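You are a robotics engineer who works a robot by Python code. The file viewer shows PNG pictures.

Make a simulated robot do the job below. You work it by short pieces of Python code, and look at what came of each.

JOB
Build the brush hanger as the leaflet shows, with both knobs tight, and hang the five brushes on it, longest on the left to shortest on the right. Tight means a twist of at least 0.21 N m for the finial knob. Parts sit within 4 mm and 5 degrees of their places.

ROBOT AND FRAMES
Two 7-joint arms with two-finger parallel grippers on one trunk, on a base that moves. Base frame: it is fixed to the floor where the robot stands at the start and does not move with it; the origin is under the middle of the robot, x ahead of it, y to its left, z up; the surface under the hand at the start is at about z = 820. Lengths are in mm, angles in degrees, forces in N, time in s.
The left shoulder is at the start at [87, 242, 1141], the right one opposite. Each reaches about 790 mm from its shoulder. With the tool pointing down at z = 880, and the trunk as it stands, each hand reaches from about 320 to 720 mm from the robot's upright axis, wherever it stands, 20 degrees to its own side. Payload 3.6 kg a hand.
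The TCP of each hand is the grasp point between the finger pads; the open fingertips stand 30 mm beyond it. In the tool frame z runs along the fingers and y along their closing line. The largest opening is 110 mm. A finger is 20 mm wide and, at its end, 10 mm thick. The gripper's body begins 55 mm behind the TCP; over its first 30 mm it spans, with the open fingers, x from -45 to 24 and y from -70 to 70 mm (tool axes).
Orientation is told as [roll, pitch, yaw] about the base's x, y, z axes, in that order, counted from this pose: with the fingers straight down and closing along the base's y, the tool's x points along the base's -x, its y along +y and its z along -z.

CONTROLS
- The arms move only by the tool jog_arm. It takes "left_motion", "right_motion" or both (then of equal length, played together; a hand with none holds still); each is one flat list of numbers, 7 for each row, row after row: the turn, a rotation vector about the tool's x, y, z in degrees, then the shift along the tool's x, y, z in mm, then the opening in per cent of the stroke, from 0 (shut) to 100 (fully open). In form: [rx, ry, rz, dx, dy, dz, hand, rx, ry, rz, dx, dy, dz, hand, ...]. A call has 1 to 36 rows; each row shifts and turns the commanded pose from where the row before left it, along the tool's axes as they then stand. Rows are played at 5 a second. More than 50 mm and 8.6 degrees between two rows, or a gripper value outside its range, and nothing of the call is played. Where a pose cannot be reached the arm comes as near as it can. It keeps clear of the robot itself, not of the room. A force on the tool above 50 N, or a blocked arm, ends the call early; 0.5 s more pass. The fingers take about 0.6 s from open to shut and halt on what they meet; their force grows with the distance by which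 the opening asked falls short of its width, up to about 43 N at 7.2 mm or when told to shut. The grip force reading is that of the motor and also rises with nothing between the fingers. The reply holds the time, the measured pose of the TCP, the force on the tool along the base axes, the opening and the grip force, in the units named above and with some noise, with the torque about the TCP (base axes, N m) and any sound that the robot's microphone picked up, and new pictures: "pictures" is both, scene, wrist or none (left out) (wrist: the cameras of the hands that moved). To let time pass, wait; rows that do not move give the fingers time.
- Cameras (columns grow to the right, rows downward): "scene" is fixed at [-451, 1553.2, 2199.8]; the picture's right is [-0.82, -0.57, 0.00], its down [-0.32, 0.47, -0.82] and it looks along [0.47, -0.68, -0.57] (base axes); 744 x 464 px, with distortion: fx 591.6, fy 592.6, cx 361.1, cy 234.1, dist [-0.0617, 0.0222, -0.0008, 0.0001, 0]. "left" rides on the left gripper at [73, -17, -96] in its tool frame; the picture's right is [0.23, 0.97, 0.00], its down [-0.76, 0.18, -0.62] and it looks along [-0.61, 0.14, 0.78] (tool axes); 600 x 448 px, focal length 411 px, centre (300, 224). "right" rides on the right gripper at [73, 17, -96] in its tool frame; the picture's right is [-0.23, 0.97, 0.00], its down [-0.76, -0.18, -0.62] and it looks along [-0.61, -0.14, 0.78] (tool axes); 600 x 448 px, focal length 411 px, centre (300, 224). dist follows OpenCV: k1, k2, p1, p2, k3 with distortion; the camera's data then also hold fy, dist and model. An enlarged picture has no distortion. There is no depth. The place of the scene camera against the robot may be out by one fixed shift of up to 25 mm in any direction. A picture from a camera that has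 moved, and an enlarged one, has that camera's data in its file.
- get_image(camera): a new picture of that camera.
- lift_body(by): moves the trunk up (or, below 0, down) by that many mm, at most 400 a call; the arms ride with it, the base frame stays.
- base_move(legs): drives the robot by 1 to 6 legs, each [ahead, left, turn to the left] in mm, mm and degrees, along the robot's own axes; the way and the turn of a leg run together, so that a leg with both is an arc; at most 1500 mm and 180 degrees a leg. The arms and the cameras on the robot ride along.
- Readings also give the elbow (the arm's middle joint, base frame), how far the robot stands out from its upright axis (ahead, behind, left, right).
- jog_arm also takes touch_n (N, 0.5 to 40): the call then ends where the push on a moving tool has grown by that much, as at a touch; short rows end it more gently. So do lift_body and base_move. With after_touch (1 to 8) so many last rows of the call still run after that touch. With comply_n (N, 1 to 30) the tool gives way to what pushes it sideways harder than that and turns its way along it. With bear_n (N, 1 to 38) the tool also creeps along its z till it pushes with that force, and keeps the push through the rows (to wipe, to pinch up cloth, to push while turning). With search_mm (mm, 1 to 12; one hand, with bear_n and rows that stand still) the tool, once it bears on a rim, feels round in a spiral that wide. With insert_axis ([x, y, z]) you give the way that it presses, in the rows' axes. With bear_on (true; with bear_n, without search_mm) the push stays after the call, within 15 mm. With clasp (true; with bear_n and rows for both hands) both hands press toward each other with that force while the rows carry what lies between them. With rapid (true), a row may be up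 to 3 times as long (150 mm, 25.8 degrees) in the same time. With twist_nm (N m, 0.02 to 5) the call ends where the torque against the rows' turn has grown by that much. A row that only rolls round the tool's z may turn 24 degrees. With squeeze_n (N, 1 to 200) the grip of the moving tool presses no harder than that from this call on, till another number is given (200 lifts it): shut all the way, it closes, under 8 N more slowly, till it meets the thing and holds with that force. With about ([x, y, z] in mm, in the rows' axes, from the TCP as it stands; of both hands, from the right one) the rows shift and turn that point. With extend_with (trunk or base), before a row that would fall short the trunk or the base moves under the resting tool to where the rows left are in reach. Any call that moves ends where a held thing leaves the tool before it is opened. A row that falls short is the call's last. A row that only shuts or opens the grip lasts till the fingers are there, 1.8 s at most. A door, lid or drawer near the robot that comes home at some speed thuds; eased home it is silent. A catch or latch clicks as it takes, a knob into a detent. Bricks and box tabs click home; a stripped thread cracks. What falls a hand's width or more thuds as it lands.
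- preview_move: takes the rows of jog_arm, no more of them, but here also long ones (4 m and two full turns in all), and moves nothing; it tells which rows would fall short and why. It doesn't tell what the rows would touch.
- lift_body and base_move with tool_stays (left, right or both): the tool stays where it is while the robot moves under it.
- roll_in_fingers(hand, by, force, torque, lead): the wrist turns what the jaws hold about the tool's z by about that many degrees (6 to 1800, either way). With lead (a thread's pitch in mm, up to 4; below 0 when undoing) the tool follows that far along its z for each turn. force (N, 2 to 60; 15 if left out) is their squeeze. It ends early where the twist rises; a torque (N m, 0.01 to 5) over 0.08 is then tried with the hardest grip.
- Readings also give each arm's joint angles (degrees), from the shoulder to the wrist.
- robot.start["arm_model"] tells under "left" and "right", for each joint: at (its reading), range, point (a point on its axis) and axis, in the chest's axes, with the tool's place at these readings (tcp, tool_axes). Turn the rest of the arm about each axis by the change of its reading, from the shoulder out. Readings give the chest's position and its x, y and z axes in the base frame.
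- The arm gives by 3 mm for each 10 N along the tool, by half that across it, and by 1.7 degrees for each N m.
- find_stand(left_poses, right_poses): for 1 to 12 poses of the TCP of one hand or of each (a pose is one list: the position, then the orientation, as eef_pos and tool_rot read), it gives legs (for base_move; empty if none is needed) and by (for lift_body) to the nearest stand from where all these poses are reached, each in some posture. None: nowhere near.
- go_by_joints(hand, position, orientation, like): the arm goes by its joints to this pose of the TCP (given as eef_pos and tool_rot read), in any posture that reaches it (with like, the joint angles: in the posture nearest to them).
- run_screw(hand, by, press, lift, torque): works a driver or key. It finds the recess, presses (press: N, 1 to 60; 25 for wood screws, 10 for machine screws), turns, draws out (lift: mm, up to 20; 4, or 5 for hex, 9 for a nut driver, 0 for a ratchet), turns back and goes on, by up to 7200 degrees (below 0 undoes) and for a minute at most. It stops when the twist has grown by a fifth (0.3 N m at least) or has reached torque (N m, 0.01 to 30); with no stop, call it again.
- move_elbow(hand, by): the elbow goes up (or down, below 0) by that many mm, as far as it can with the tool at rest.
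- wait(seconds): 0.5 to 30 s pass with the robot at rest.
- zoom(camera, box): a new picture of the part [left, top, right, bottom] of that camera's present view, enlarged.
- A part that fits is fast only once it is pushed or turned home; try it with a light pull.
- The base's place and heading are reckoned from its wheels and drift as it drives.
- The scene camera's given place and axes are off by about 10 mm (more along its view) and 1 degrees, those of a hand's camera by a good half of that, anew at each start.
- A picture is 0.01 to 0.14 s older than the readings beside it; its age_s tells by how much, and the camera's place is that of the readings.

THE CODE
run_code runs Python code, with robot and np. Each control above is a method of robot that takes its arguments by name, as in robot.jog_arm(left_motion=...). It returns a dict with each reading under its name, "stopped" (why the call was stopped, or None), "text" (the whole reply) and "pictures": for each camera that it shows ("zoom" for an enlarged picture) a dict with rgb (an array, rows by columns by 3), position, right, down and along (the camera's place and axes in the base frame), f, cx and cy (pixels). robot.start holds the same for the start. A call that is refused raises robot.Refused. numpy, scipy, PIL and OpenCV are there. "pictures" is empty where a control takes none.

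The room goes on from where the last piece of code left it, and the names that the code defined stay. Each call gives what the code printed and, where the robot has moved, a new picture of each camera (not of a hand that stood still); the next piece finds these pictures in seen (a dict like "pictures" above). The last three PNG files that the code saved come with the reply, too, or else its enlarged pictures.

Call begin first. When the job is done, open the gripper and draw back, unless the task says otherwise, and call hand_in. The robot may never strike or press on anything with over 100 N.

Request:
begin()

```text
The code runs in /workdir/runs/start0.
time: 0.0
left_eef_pos: [464.0, 73.3, 1169.8]
left_tool_rot: [0.0, 0.0, 0.0]
left_contact_force: [-0.2, 0.6, 0.8]
left_moment: [0.01, -0.03, 0.0]
left_opening: 109.8
left_grip_force: 0.0
left_joint angles: [137.1, 21.2, -98.7, 89.7, 163.0, -117.3, 106.9]
left_elbow: [333.8, 327.8, 1315.3]
right_eef_pos: [339.5, -233.0, 1148.7]
right_tool_rot: [0.0, 0.1, 0.0]
right_contact_force: [-0.3, -0.1, 1.1]
right_moment: [-0.02, -0.01, -0.04]
right_opening: 109.9
right_grip_force: 0.1
right_joint angles: [126.3, 57.2, -75.4, 127.1, -109.3, 139.5, -156.1]
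right_elbow: [259.7, -490.4, 1230.3]
trunk travel left (down, up): [-258.0, 505.0]
robot x, y, heading: [1.9, 1.4, 0.3]
stands out: [520.0, 270.0, 394.0, 556.0]
chest position: [68.6, 0.3, 1143.8]
chest axes: [[0.9822, 0.0, -0.188], [0.0, 1.0, 0.0001], [0.188, -0.0001, 0.9822]]
at 0 s; pictures: scene, right, left
```

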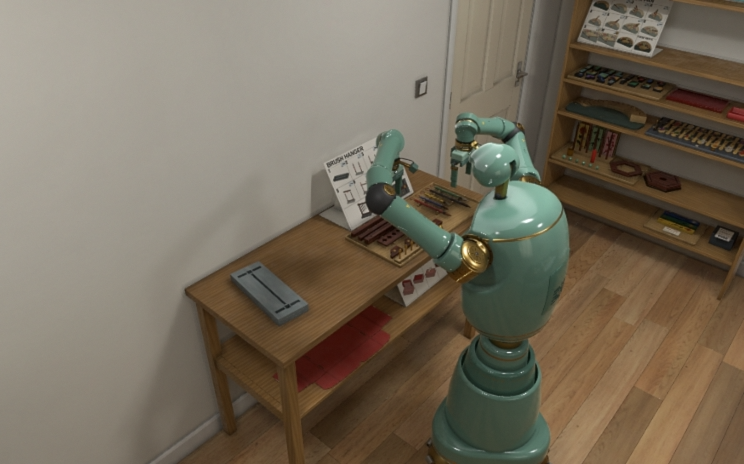

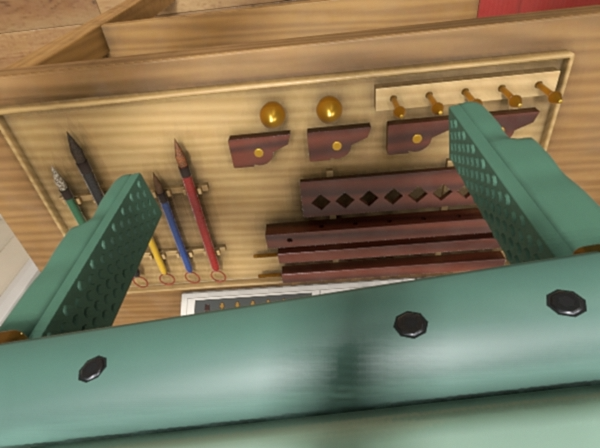

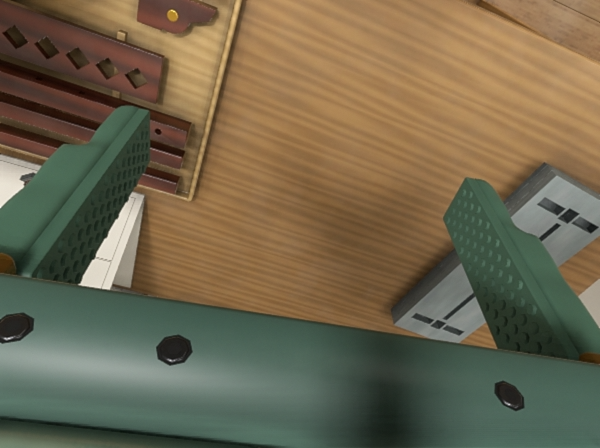

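```python
from PIL import Image
import cv2, time
print(robot.start.keys())
print(robot.start['arm_model'])
r=robot.zoom(camera='scene',box=[310,125,430,235])
print(r['text'])
print({k:(v if k!='rgb' else v.shape) for k,v in r['pictures']['zoom'].items()})
r=robot.zoom(camera='scene',box=[215,230,345,340])
r=robot.zoom(camera='scene',box=[335,170,495,280])
```

```text
dict_keys(['stopped', 'text', 'time', 'left_eef_pos', 'left_tool_rot', 'left_contact_force', 'left_moment', 'left_opening', 'left_grip_force', 'left_joint angles', 'left_elbow', 'right_eef_pos', 'right_tool_rot', 'right_contact_force', 'right_moment', 'right_opening', 'right_grip_force', 'right_joint angles', 'right_elbow', 'trunk travel left (down, up)', 'robot x, y, heading', 'stands out', 'chest position', 'chest axes', 'pictures', 'arm_model'])
{'left': {'at': [137.13, 21.19, -98.66, 89.67, 163.03, -117.28, 106.9], 'range': [[-66.0, 170.0], [-23.0, 147.0], [-147.0, 147.0], [2.0, 144.0], [-164.0, 164.0], [-164.0, 164.0], [-172.0, 172.0]], 'point': [[19.3, 173.8, 0.2], [19.3, 241.8, 0.2], [78.7, 275.6, 64.1], [227.4, 327.7, 218.1], [278.8, 253.7, 253.1], [348.7, 73.5, 285.2], [359.0, 73.5, 231.2]], 'axis': [[0.0, -1.0, 0.0001], [-0.7333, 0.0001, 0.6799], [-0.6339, -0.3615, -0.6837], [0.688, 0.1403, -0.7121], [-0.357, 0.9197, -0.1637], [-0.9081, 0.2511, 0.3353], [-0.1882, 0.0001, 0.9821]], 'slides': [False, False, False, False, False, False, False], 'tcp': [384.4, 73.5, 98.6], 'tool_axes': [[-0.9821, -0.0009, -0.1882], [-0.0008, 1.0, -0.0002], [0.1882, -0.0001, -0.9821]]}, 'right': {'at': [126.3, 57.19, -75.4, 127.07, -109.29, 139.54, -156.07], 'range': [[-66.0, 170.0], [-23.0, 147.0], [-147.0, 147.0], [2.0, 144.0], [-164.0, 164.0], [-164.0, 164.0], [-172.0, 172.0]], 'point': [[19.3, -173.6, 0.2], [19.3, -241.6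, 0.2], [60.2, -320.3, 30.3], [170.3, -488.5, 120.4], [202.3, -413.6, 172.4], [229.8, -232.5, 241.5], [240.1, -232.5, 187.5]], 'axis': [[0.0, -1.0, 0.0001], [0.5925, -0.0001, -0.8056], [0.4365, -0.8405, 0.3211], [-0.744, -0.1365, 0.654], [0.1405, 0.925, 0.353], [-0.2507, 0.7915, -0.5574], [0.1881, -0.0001, -0.9822]], 'slides': [False, False, False, False, False, False, False], 'tcp': [265.5, -232.5, 54.9], 'tool_axes': [[-0.9822, 0.0001, -0.1881], [0.0001, 1.0, -0.0001], [0.1881, -0.0001, -0.9822]]}}
4.19 times; it has an f, cx and cy of its own
{'position': array([-451. , 1553.2, 2199.8]), 'right': array([-0.8239, -0.5668,  0.    ]), 'down': array([-0.321 ,  0.4666, -0.8242]), 'along': array([ 0.4671, -0.679 , -0.5663]), 'f': 2480.9, 'cx': 334.5, 'cy': 457.8, 'age_s': 0.066, 'rgb': (462, 744, 3)}
at 0 s; pictures: 002_zoom.png, 003_zoom.png, 004_zoom.png
```

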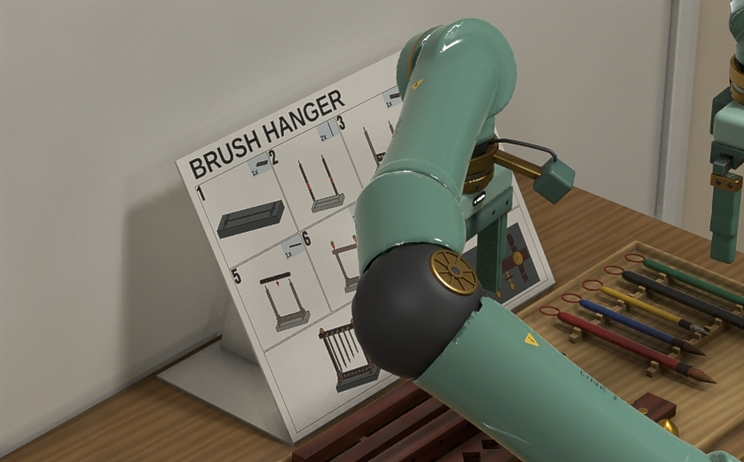

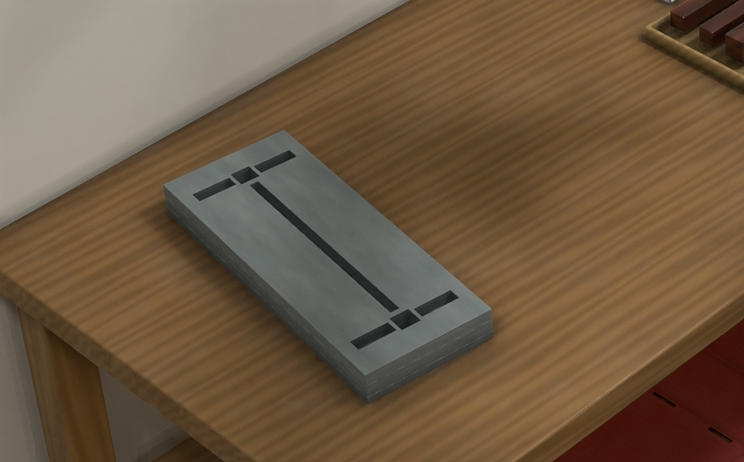

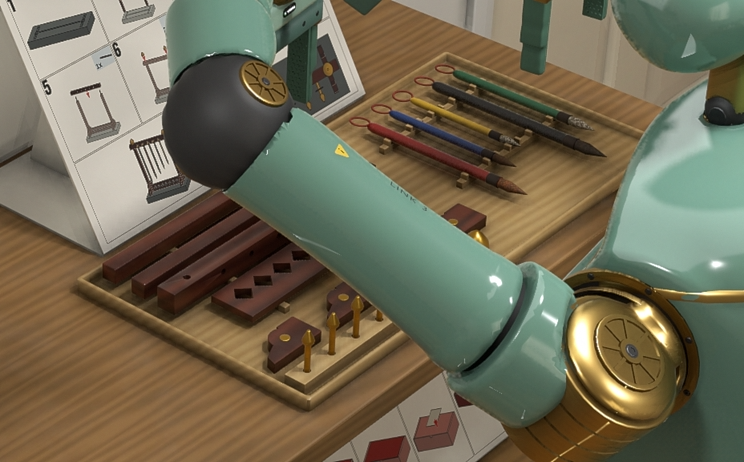

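```python
src = r'''
import numpy as np, cv2
from PIL import Image, ImageDraw
from scipy.spatial.transform import Rotation as Rot
np.set_printoptions(precision=2,suppress=True,linewidth=160)
R0=np.diag([-1.,1,-1])
def rpy2R(rpy): return Rot.from_euler('xyz',rpy,degrees=True).as_matrix()@R0
def R2rpy(R): return Rot.from_matrix(R@R0.T).as_euler('xyz',degrees=True)
def unit(v): v=np.array(v,float); return v/np.linalg.norm(v)
def Rax(ax,deg): return Rot.from_rotvec(unit(ax)*np.radians(deg)).as_matrix()
def Rzy(z,y):
    z=unit(z); y=np.array(y,float); y=unit(y-z*(y@z)); return np.c_[np.cross(y,z),y,z]
def ray(c,u,v):
    x=(u-c['cx'])/c['f']; y=(v-c['cy'])/c.get('fy',c['f'])
    if 'dist' in c and c['dist'] is not None:
        K=np.array([[c['f'],0,c['cx']],[0,c.get('fy',c['f']),c['cy']],[0,0,1.]])
        x,y=cv2.undistortPoints(np.array([[[u,v]]],float),K,np.array(c['dist'],float))[0,0]
    return np.array(c['position'],float),unit(np.array(c['right'])*x+np.array(c['down'])*y+np.array(c['along']))
def onz(c,u,v,z):
    o,d=ray(c,u,v); return o+d*(z-o[2])/d[2]
def onplane(c,u,v,p,n):
    o,d=ray(c,u,v); n=np.array(n,float); return o+d*((np.array(p)-o)@n)/(d@n)
def proj(c,p):
    q=np.array(p,float)-c['position']; z=q@c['along']
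    return np.stack([c['cx']+c['f']*(q@c['right'])/z, c['cy']+c.get('fy',c['f'])*(q@c['down'])/z],-1)
def tri(obs):
    A=np.zeros((3,3));b=np.zeros(3);rs=[]
    for c,u,v in obs:
        o,d=ray(c,u,v);M=np.eye(3)-np.outer(d,d);A+=M;b+=M@o;rs.append((o,M))
    p=np.linalg.solve(A,b); return p,np.array([np.linalg.norm(M@(p-o)) for o,M in rs])
'''
open('/workdir/h1.py','w').write(src); exec(src)
S=robot.start
P0=S['pictures']
for k in P0: print(k,{a:b for a,b in P0[k].items() if a!='rgb'})
c=P0['right']
for n,uv in dict(trayNL=(572,52),trayNR=(0,108),knob1=(272,114),knob2=(329,109),post1=(283,272),post2=(280,256),bar=(267,235),panel=(302,195),ring=(219,276),tip=(178,141),leafR=(181,293)).items():
    print(n,onz(c,*uv,830))
c=P0['left']
for n,uv in dict(trayFL=(192,200),b1=(546,163),b2=(393,322),m1=(569,216),m2=(439,324),leaf=(145,195)).items():
    print(n,onz(c,*uv,830),onz(c,*uv,845))
c=P0['scene']
for n,uv in dict(t1=(186,290),t2=(283,364),t3=(490,200),t4=(415,168),l1=(352,230),l2=(414,193)).items():
    print(n,onz(c,*uv,820))
```

```text
scene {'position': array([-451. , 1553.2, 2199.8]), 'right': array([-0.82, -0.57,  0.  ]), 'down': array([-0.32,  0.47, -0.82]), 'along': array([ 0.47, -0.68, -0.57]), 'f': 591.6, 'cx': 361.1, 'cy': 234.1, 'fy': 592.6, 'dist': array([-0.06,  0.02, -0.  ,  0.  ,  0.  ]), 'model': 'radial', 'age_s': 0.066}
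right {'position': array([ 267.8, -217.6, 1243.7]), 'right': array([0.23, 0.97, 0.  ]), 'down': array([ 0.76, -0.18,  0.62]), 'along': array([ 0.61, -0.14, -0.78]), 'f': 410.8, 'cx': 300.0, 'cy': 224.0, 'age_s': 0.046}
left {'position': array([ 392.3,   56.9, 1264. ]), 'right': array([-0.23,  0.97, -0.  ]), 'down': array([0.76, 0.18, 0.62]), 'along': array([ 0.61,  0.14, -0.78]), 'f': 410.8, 'cx': 300.0, 'cy': 224.0, 'age_s': 0.024}
trayNL [440.72  11.62 830.  ]
trayNR [ 364.23 -563.51  830.  ]
knob1 [ 435.59 -287.2   830.  ]
knob2 [ 443.89 -227.34  830.  ]
post1 [ 666.27 -335.33  830.  ]
post2 [ 635.5  -331.55  830.  ]
bar [ 595.35 -338.53  830.  ]
panel [ 543.95 -279.53  830.  ]
ring [ 653.25 -426.38  830.  ]
tip [ 442.26 -397.05  830.  ]
leafR [ 674.24 -493.63  830.  ]
trayFL [721.99  -8.82 830.  ] [710.59  -6.55 845.  ]
b1 [568.54 403.1  830.  ] [562.45 391.14 845.  ]
b2 [895.77 334.53 830.  ] [878.37 324.93 845.  ]
m1 [632.93 480.48 830.  ] [624.61 465.84 845.  ]
m2 [882.99 411.34 830.  ] [866.03 399.09 845.  ]
leaf [727.93 -67.87 830.  ] [716.33 -63.55 845.  ]
t1 [1008.8   555.89  820.  ]
t2 [482.01 628.62 820.  ]
t3 [ 361.75 -653.8   820.  ]
t4 [ 793.56 -724.12  820.  ]
l1 [ 735.33 -104.51  820.  ]
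l2 [ 675.52 -512.25  820.  ]
at 0 s; pictures: none, as the robot has not moved
```

```python
src = r'''
ST={}
GR={'left':100.,'right':100.}
def upd(r):
    for k,v in r.items():
        if k not in('pictures','text'): ST[k]=v
    return r
def pose(h): return np.array(ST[h+'_eef_pos'],float),rpy2R(ST[h+'_tool_rot'])
def mkrows(p,R,wps,g,step=40,astep=8):
    rows=[]
    for w in wps:
        p1=np.array(w[0],float) if w[0] is not None else p; R1=w[1] if w[1] is not None else R
        gg=w[2] if len(w)>2 and w[2] is not None else g
        g=gg
        rv=Rot.from_matrix(R.T@R1).as_rotvec()
        n=max(1,int(np.ceil(np.linalg.norm(p1-p)/step-1e-6)),int(np.ceil(np.degrees(np.linalg.norm(rv))/astep-1e-6)))
        dR=Rot.from_rotvec(rv/n).as_matrix(); dp=(p1-p)/n
        for i in range(n):
            rows.append(list(np.degrees(rv/n))+list(R.T@dp)+[gg]); R=R@dR
        p=p1;R=R1
    return rows
def flat(rows): return [float(x) for r in rows for x in r]
def brief(h,r=None):
    s=ST
    print(f"{h[0].upper()} t={s['time']:.0f} p={np.array(s[h+'_eef_pos'])} rot={np.array(s[h+'_tool_rot'])} F={np.array(s[h+'_contact_force'])} M={np.array(s[h+'_moment'])} op={s[h+'_opening']} gf={s[h+'_grip_force']}", ('STOP: '+str(r['stopped'])) if r is not None and r['stopped'] else '')
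    if r is not None:
        known=('time','left_','right_','trunk travel','robot x','stands out','chest ','stopped')
        for l in r['text'].split('\n'):
            if l.strip() and not l.startswith(known): print('   >',l)
def jog(h,rows,quiet=False,**kw):
    r=None
    for i in range(0,len(rows),36):
        r=upd(robot.jog_arm(**{h+'_motion':flat(rows[i:i+36])},**{'pictures':'none',**kw}))
        if r['stopped']: break
    GR[h]=rows[-1][6]
    if not quiet or r['stopped']: brief(h,r)
    return r
def path(h,wps,step=40,astep=8,g=None,hold=0,**kw):
    p,R=pose(h); rows=mkrows(p,R,wps,GR[h] if g is None else g,step,astep)
    rows+=[[0]*6+[rows[-1][6]]]*hold
    return jog(h,rows,**kw)
def move(h,p=None,R=None,g=None,**kw): return path(h,[(p,R,g)],**kw)
def rel(h,d,step=40,g=None,**kw):
    p,R=pose(h); return move(h,p+np.array(d,float),R,g,step=step,**kw)
def prev(h,wps):
    p,R=pose(h); rows=mkrows(p,R,wps,GR[h],step=1e5,astep=170)
    r=robot.preview_move(**{h+'_motion':flat(rows)}); return r['text']
def grip(h,mm,n=1,**kw):
    return jog(h,[[0]*6+[min(100,max(0,mm/110*100))]]*n,**kw)
def J(h): return np.array(ST[h+'_joint angles'])
def img(cam):
    r=robot.get_image(camera=cam); return r['pictures'][cam]
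def zoom(cam,box): return robot.zoom(camera=cam,box=[int(b) for b in box])['pictures']['zoom']
_n=[0]
def save(a,rot=False,scale=1):
    if isinstance(a,dict): a=a['rgb']
    a=np.ascontiguousarray(a).astype(np.uint8)
    if rot: a=a[::-1,::-1]
    if scale!=1: a=cv2.resize(a,None,fx=scale,fy=scale,interpolation=cv2.INTER_CUBIC)
    _n[0]+=1; fn=f'im{_n[0]:04d}.png'; Image.fromarray(a).save(fn); return fn
'''
open('/workdir/h2.py','w').write(src); exec(src)
upd(S)
print(prev('right',[([500,-287,1140],rpy2R([0,-40,0]))]))
```

```text
every row is in reach
at 0 s; pictures: scene
```

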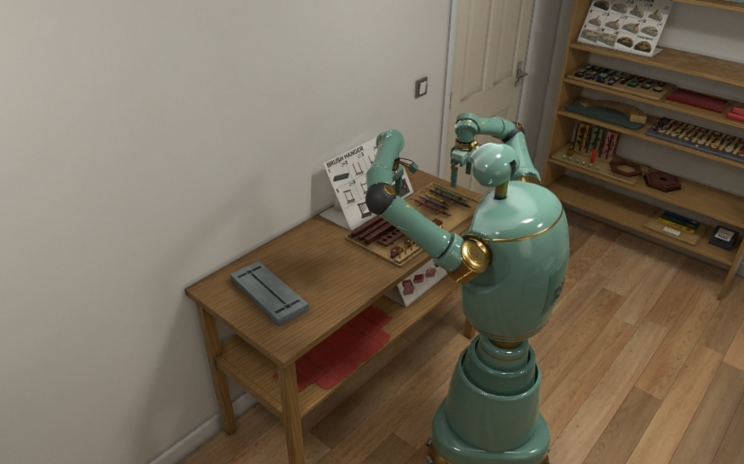

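```python
r=move('right',[480,-287,1150],rpy2R([0,-40,5]))
c=img('right'); save(c,rot=True,scale=2)
```

```text
R t=2 p=[ 479.8 -286.1 1149.1] rot=[  0.1 -39.9   4.9] F=[-0.4  0.3  0.3] M=[ 0.02  0.01 -0.05] op=109.9 gf=0.0 
   > right joints allow a turn about the tool's z of: [350.0, -10.0]
at 2 s; pictures: scene, right, im0001.png
```

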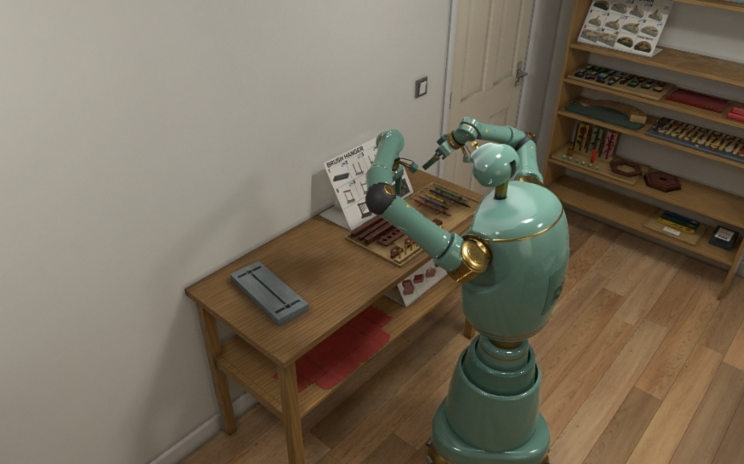

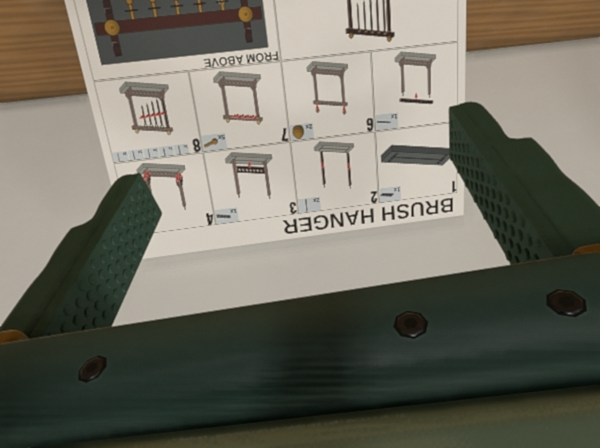

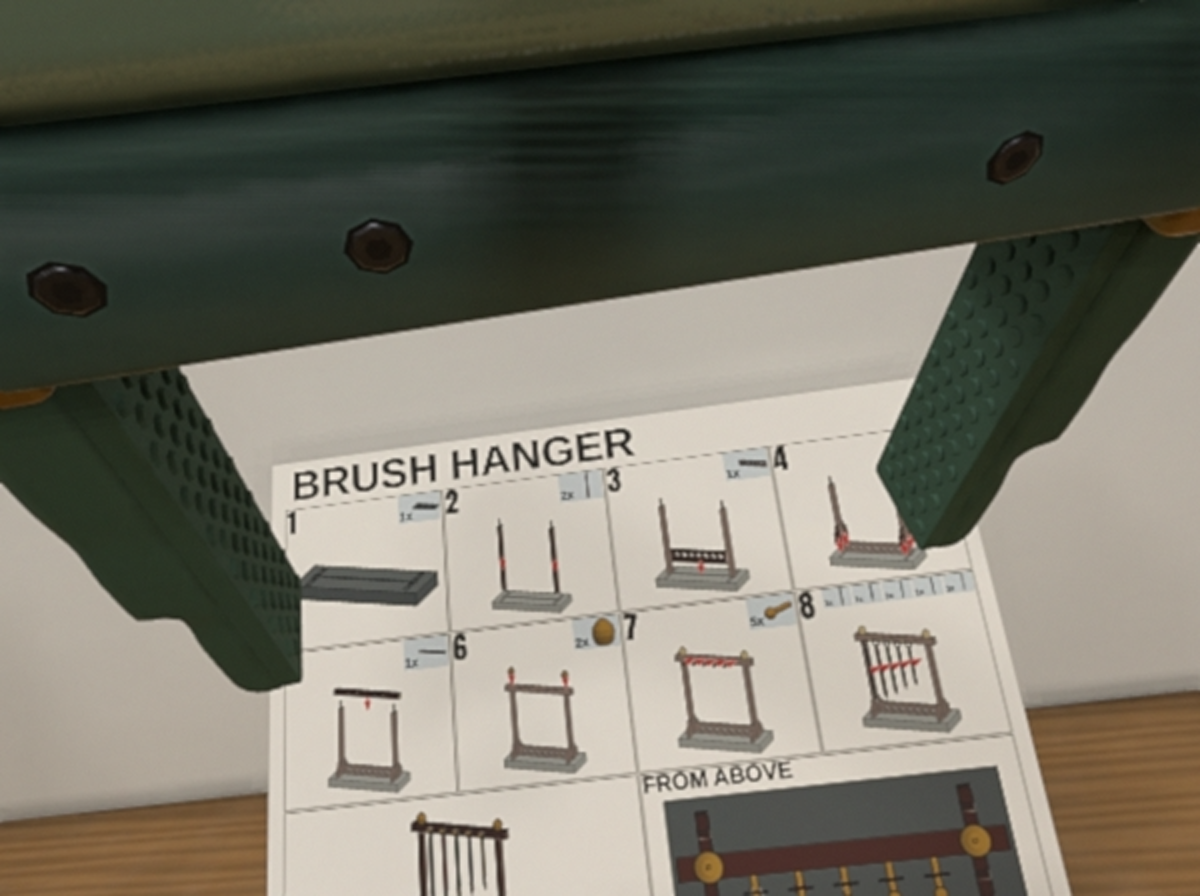

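```python
r=move('right',[470,-287,1130],rpy2R([0,-29,5]))
c=img('right'); cL1=c; save(c,rot=True,scale=2)
```

```text
R t=3 p=[ 469.3 -286.  1130.9] rot=[ -0.1 -29.3   5. ] F=[ 0.2  0.2 -1. ] M=[ 0.01 -0.01  0.  ] op=109.9 gf=0.1 
   > right joints allow a turn about the tool's z of: [360.0, -10.0]
at 3 s; pictures: scene, right, im0002.png
```

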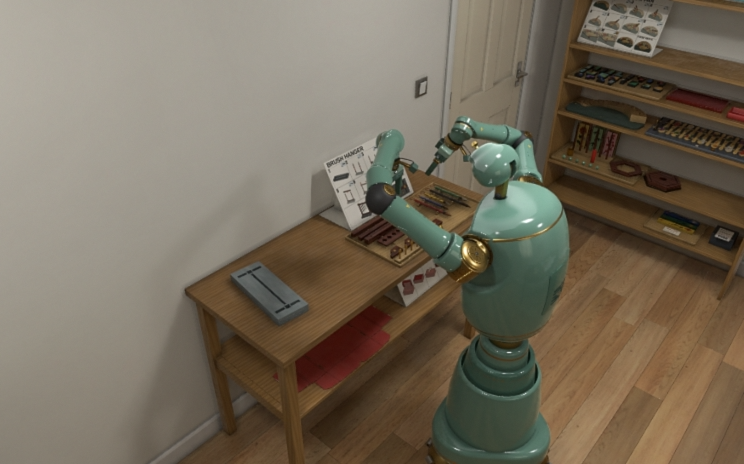

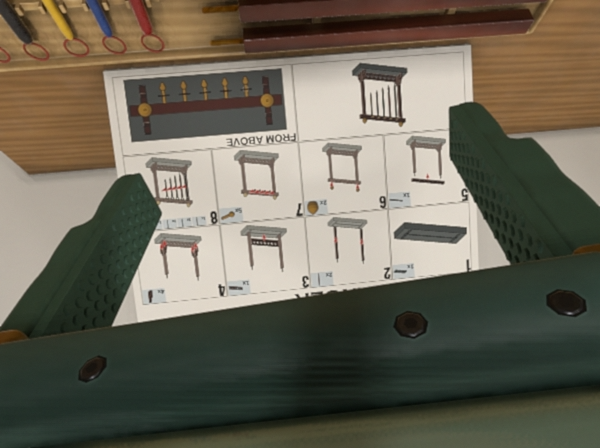

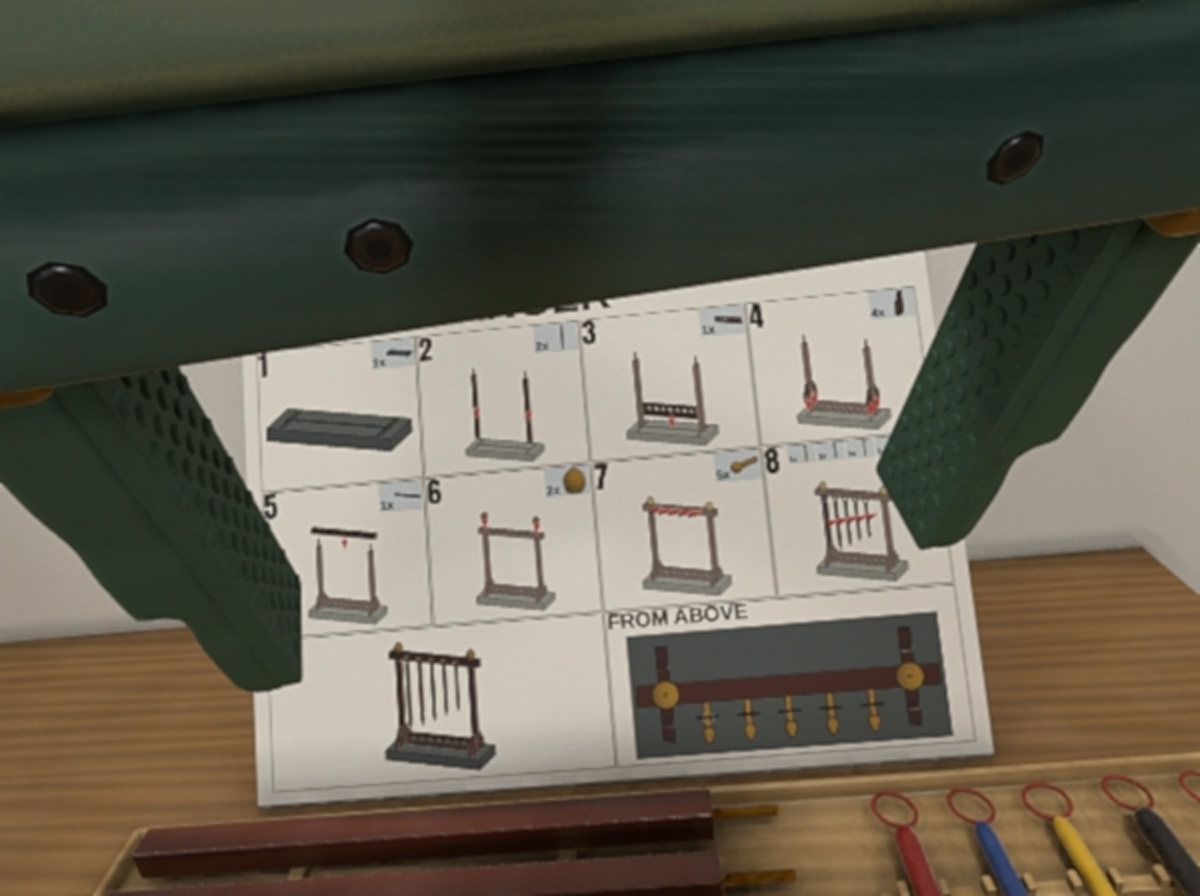

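```python
for b in ([300,200,480,300],[215,205,315,300],[135,220,235,310]):
    save(zoom('right',b),rot=True,scale=1.7)
```

```text
at 3 s; pictures: im0003.png, im0004.png, im0005.png
```

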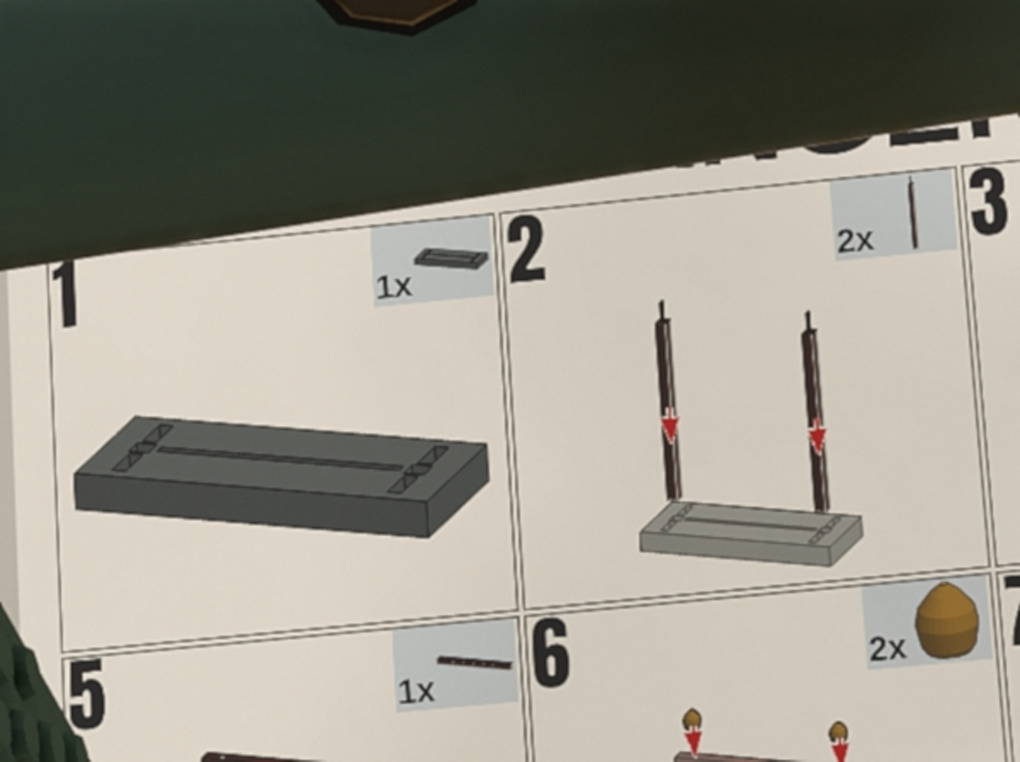

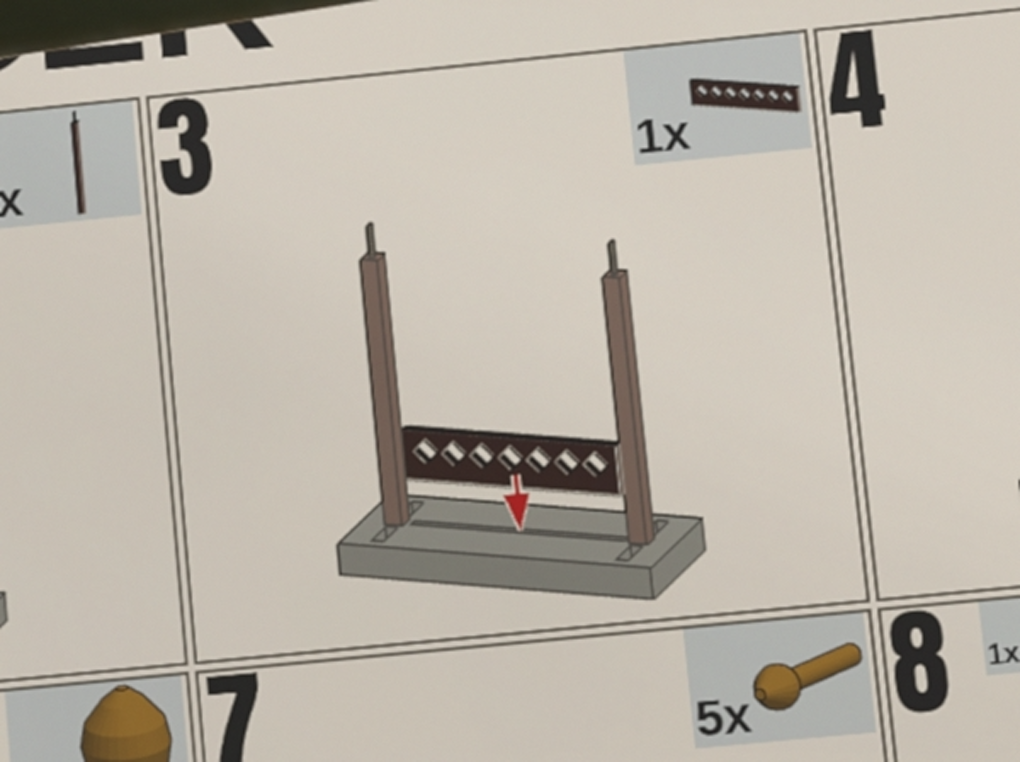

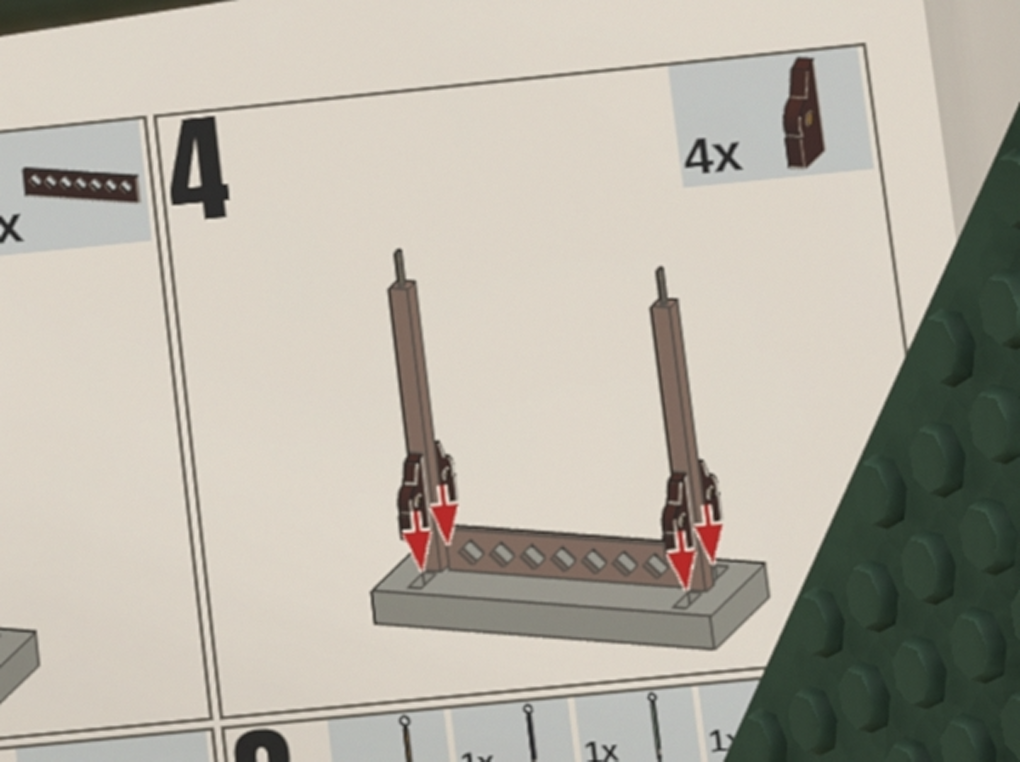

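```python
for b in ([300,130,470,225],[205,140,305,230],[130,148,230,235]):
    save(zoom('right',b),rot=True,scale=1.7)
```

```text
at 3 s; pictures: im0006.png, im0007.png, im0008.png
```

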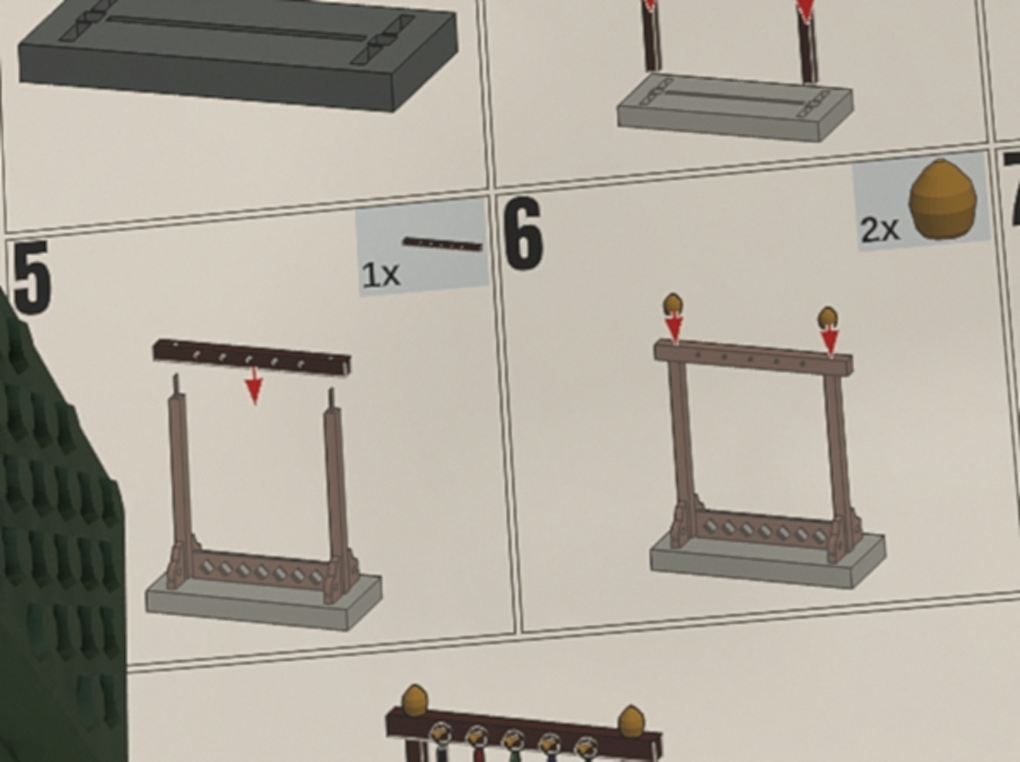

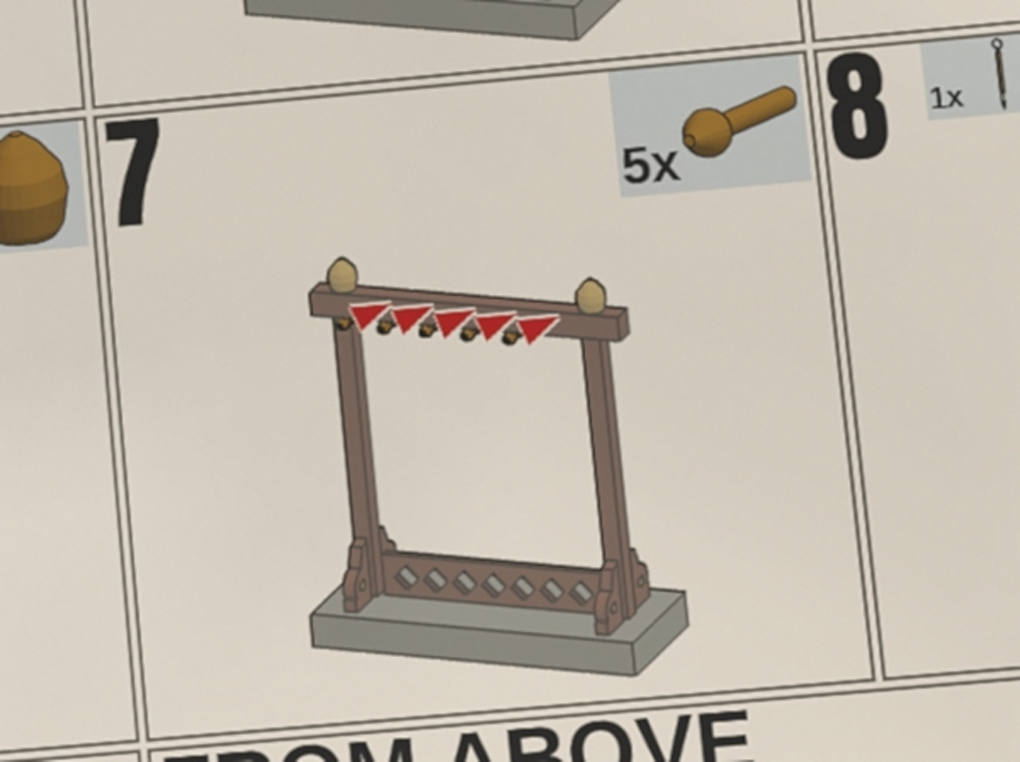

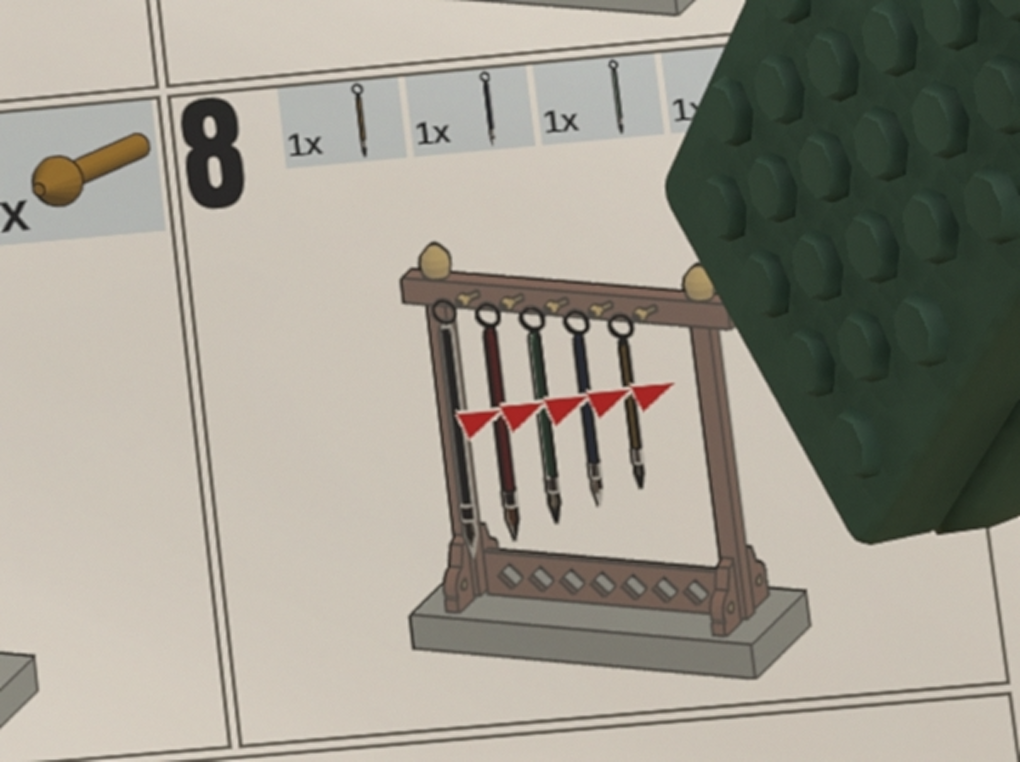

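```python
for b in ([330,55,430,135],[115,55,300,155]):
    save(zoom('right',b),rot=True,scale=2)
```

```text
at 3 s; pictures: im0009.png, im0010.png
```

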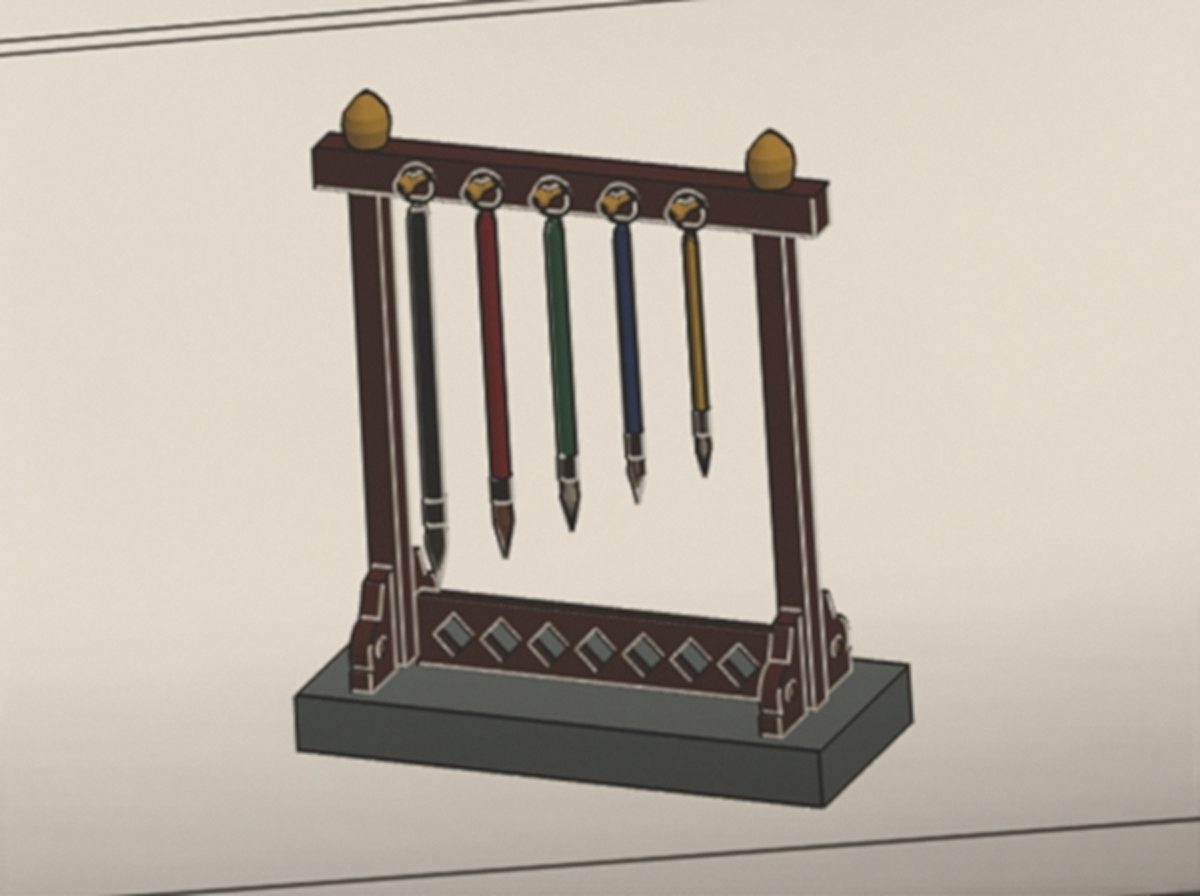

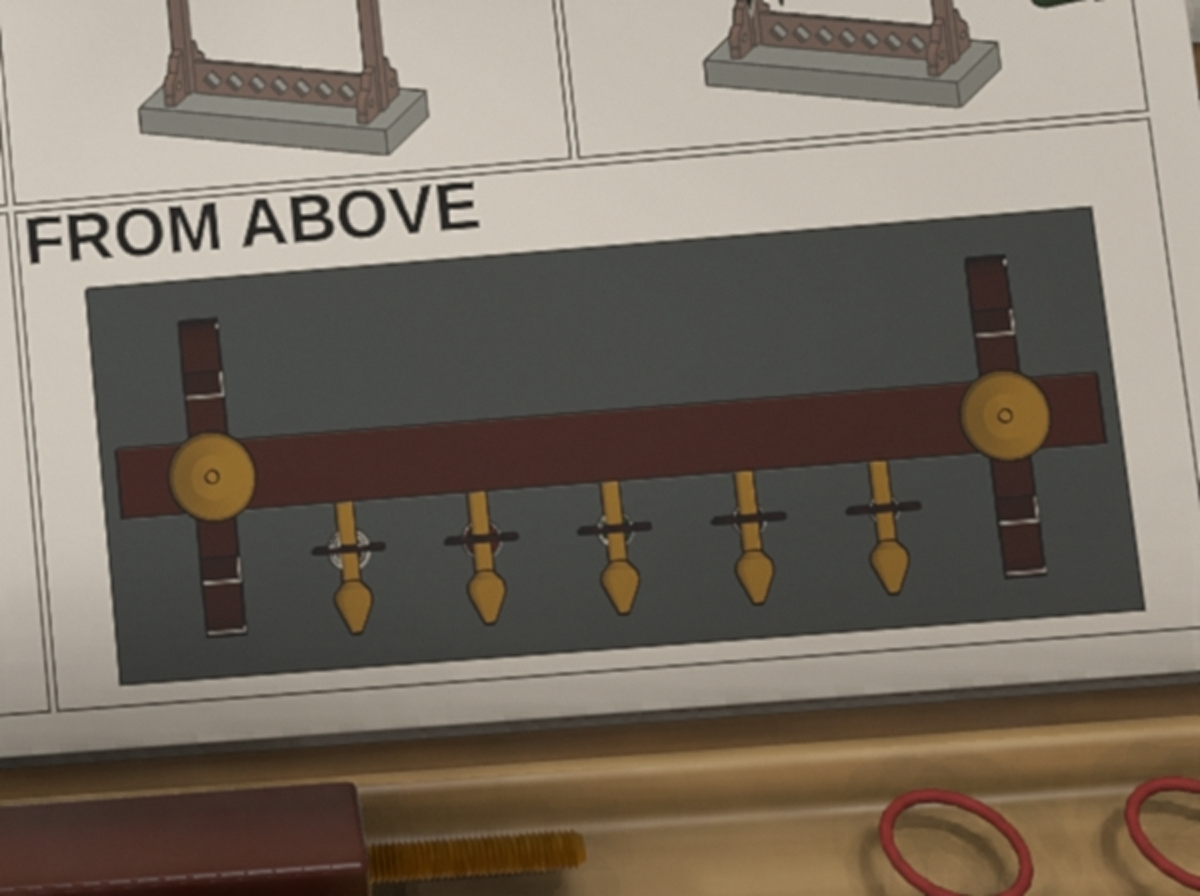

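```python
src = r'''
from scipy.optimize import least_squares
AM=robot.start['arm_model']
def _rod(a,t):
    K=np.array([[0,-a[2],a[1]],[a[2],0,-a[0]],[-a[1],a[0],0]]); return np.eye(3)+np.sin(t)*K+(1-np.cos(t))*K@K
_AM={h:dict(at=np.array(AM[h]['at']),pt=np.array(AM[h]['point']),ax=np.array([unit(a) for a in AM[h]['axis']]),rg=np.array(AM[h]['range']),tcp=np.array(AM[h]['tcp']),Rt=np.array(AM[h]['tool_axes']).T) for h in AM if h in('left','right')}
def chest(): return np.array(ST['chest position'],float),np.array(ST['chest axes'],float).T
def fk(h,q,ch=None,full=False):
    m=_AM[h]; cp,cR=ch or chest(); R=cR.copy(); t=cp.copy(); pts=[];axs=[]
    for i in range(7):
        pts.append(R@m['pt'][i]+t); axs.append(R@m['ax'][i])
        Ri=_rod(m['ax'][i],np.radians(q[i]-m['at'][i])); t=t+R@(m['pt'][i]-Ri@m['pt'][i]); R=R@Ri
    p=R@m['tcp']+t; Rt=R@m['Rt']
    return (p,Rt,np.array(pts),np.array(axs)) if full else (p,Rt)
def ik(h,p,R,q0,ch=None,it=80,center=0.0):
    m=_AM[h]; q=np.array(q0,float); lo,hi=m['rg'].T; p=np.array(p,float)
    for k in range(it):
        pp,RR,pts,axs=fk(h,q,ch,True)
        e=np.r_[(p-pp)/300,Rot.from_matrix(R@RR.T).as_rotvec()]
        if np.linalg.norm(e)<3e-4 and (center==0 or k>25): break
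        Jm=np.r_[np.cross(axs,pp-pts).T/300,axs.T]
        Jp=Jm.T@np.linalg.inv(Jm@Jm.T+1e-3*np.eye(6))
        dq=Jp@e
        if center and k<25:
            u=(q-(lo+hi)/2)/((hi-lo)/2); dq+=(np.eye(7)-Jp@Jm)@(-center*u**5)
        s=np.abs(dq).max(); dq*=min(1,0.4/max(s,1e-9))
        q=np.clip(q+np.degrees(dq),lo,hi)
    return q,np.linalg.norm(e)
def margin(h,q): lo,hi=_AM[h]['rg'].T; return min((q-lo).min(),(hi-q).min())
def iks(h,p,R,ch=None,n=24,seed=0):
    rg=np.random.default_rng(seed); lo,hi=_AM[h]['rg'].T; out=[]
    for i in range(n):
        q,e=ik(h,p,R,lo+(hi-lo)*(0.1+0.8*rg.random(7)),ch,center=0.5)
        if e<2e-3 and not any(np.abs(q-o).max()<25 for o in out): out.append(q)
    return sorted(out,key=lambda q:-margin(h,q))
def showik(h,p,R,ch=None,n=24,top=5):
    for q in iks(h,p,R,ch,n)[:top]:
        pts=fk(h,q,ch,True)[2]; print('  ',np.round(q),'m',round(margin(h,q)),'elbow',np.round(pts[3]),'wrist',np.round(pts[5]))
def gbj(h,p,R,like=None):
    kw={} if like is None else {'like':[float(x) for x in like]}
    r=upd(robot.go_by_joints(hand=h,position=[float(x) for x in p],orientation=[float(x) for x in R2rpy(R)],**kw)); brief(h,r); print('   J',J(h)); return r
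'''
open('/workdir/h3.py','w').write(src); exec(src)
for h in('left','right'):
    print(fk(h,J(h))[0],pose(h)[0],R2rpy(fk(h,J(h))[1]),J(h))
print(chest())
showik('right',[480,-200,1050],rpy2R([0,15,0]))
print()
showik('right',[550,-200,1050],rpy2R([0,0,180]))
print()
showik('right',[550,-200,900],rpy2R([0,0,90]))
print()
showik('right',[550,-200,900],rpy2R([0,0,-90]))
```

```text
[ 464.45   73.72 1168.61] [ 463.8   73.4 1169.8] [ 0.04 -0.    0.03] [ 137.2   21.2  -98.7   89.7  163.1 -117.3  106.9]
[ 469.32 -285.85 1129.98] [ 469.3 -286.  1130.9] [ -0.08 -29.37   4.98] [ 118.2   67.1  -77.4  124.4 -128.3  112.3 -164.3]
(array([  68.6,    0.1, 1143.8]), array([[ 0.98,  0.  ,  0.19],
       [ 0.  ,  1.  , -0.  ],
       [-0.19,  0.  ,  0.98]]))
   [ 126.   38. -110.   94.  -97.  117. -167.] m 5 elbow [ 330. -410. 1245.] wrist [ 529. -200. 1234.]
   [ 122.   39. -104.   94.  160. -121.   96.] m 4 elbow [ 334. -414. 1229.] wrist [ 529. -200. 1234.]
   [ -48.  145.   62.   94.  162. -110.   84.] m 2 elbow [ 324. -402. 1269.] wrist [ 529. -200. 1234.]

   [ 121.   36. -101.   87. -110.  111.   14.] m 46 elbow [ 343. -402. 1226.] wrist [ 550. -200. 1240.]
   [ 105.   36.  -78.   87. -136.  132.    3.] m 28 elbow [ 356. -401. 1165.] wrist [ 550. -200. 1240.]
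   [ 113.   37.  -90.   87.  141. -121.  -87.] m 23 elbow [ 349. -404. 1197.] wrist [ 550. -200. 1240.]

   [  95.   38.  -91.   90.  118. -104.   -5.] m 46 elbow [ 351. -409. 1113.] wrist [ 550. -200. 1090.]
   [ 100.   37.  -99.   90. -120.   97.  113.] m 44 elbow [ 353. -408. 1134.] wrist [ 550. -200. 1090.]

   [ 104.   37. -104.   90. -115.   93.  -66.] m 43 elbow [ 355. -405. 1149.] wrist [ 550. -200. 1090.]
   [ 110.   35. -112.   90.  123.  -87.  167.] m 5 elbow [ 356. -400. 1171.] wrist [ 550. -200. 1090.]
   [  62.   23.  -38.   90.  158.  161. -123.] m 3 elbow [ 331. -349.  975.] wrist [ 550. -200. 1090.]
   [  71.   31.  -53.   90.  115. -138. -172.] m 0 elbow [ 338. -382. 1014.] wrist [ 550. -200. 1090.]
at 3 s; pictures: none, as the robot has not moved
```

```python
src=r'''
def camtool(h):
    c=P0[h]; p=np.array(S[h+'_eef_pos']); R=rpy2R(S[h+'_tool_rot'])
    sy=1 if h=='right' else -1
    return np.array([73.,17*sy,-96]), R.T@np.c_[c['right'],c['down'],c['along']]
def lookp(h,target,R,dist,uv=(300,130)):
    t,Rc=camtool(h); d=R@Rc@unit([(uv[0]-300)/411,(uv[1]-224)/411,1])
    return np.array(target,float)-d*dist-R@t
def Ryt(yaw,tilt=0,side=0):
    # yaw about base z; tilt>0 swings the fingers towards the tool's +x (camera looks more along the vertical)
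    return rpy2R([0,0,yaw])@Rax([0,1,0],tilt)@Rax([1,0,0],side)
def snap(h):
    r=robot.get_image(camera=h); c=r['pictures'][h]
    if h+'_eef_pos' in r: upd(r)
    c['tp'],c['tR']=pose(h); c['hand']=h
    return c
'''
open('/workdir/h4.py','w').write(src); exec(src)
r=robot.get_image(camera='right'); print(r.keys()); print(r['text'])
print(camtool('right'))
print(R2rpy(Ryt(0,20)))
tg=[500,-200,830]
for yaw,tilt in [(0,10),(-45,20),(-90,10),(-135,25),(-180,10),(-225,20),(-270,10)]:
    R=Ryt(yaw,tilt); print(yaw,tilt,lookp('right',tg,R,330))
```

```text
dict_keys(['stopped', 'text', 'taken', 'pictures'])
taken
(array([ 73.,  17., -96.]), array([[-0.23, -0.76, -0.61],
       [ 0.97, -0.18, -0.14],
       [-0.  , -0.62,  0.78]]))
[ 0. 20.  0.]
0 10 [ 469.96 -184.7  1039.95]
-45 20 [ 515.69 -194.04 1041.98]
-90 10 [ 515.3  -169.96 1039.95]
-135 25 [ 492.91 -228.73 1040.57]
-180 10 [ 530.04 -215.3  1039.95]
-225 20 [ 484.31 -205.96 1041.98]
-270 10 [ 484.7  -230.04 1039.95]
at 3 s; pictures: none, as the robot has not moved
```

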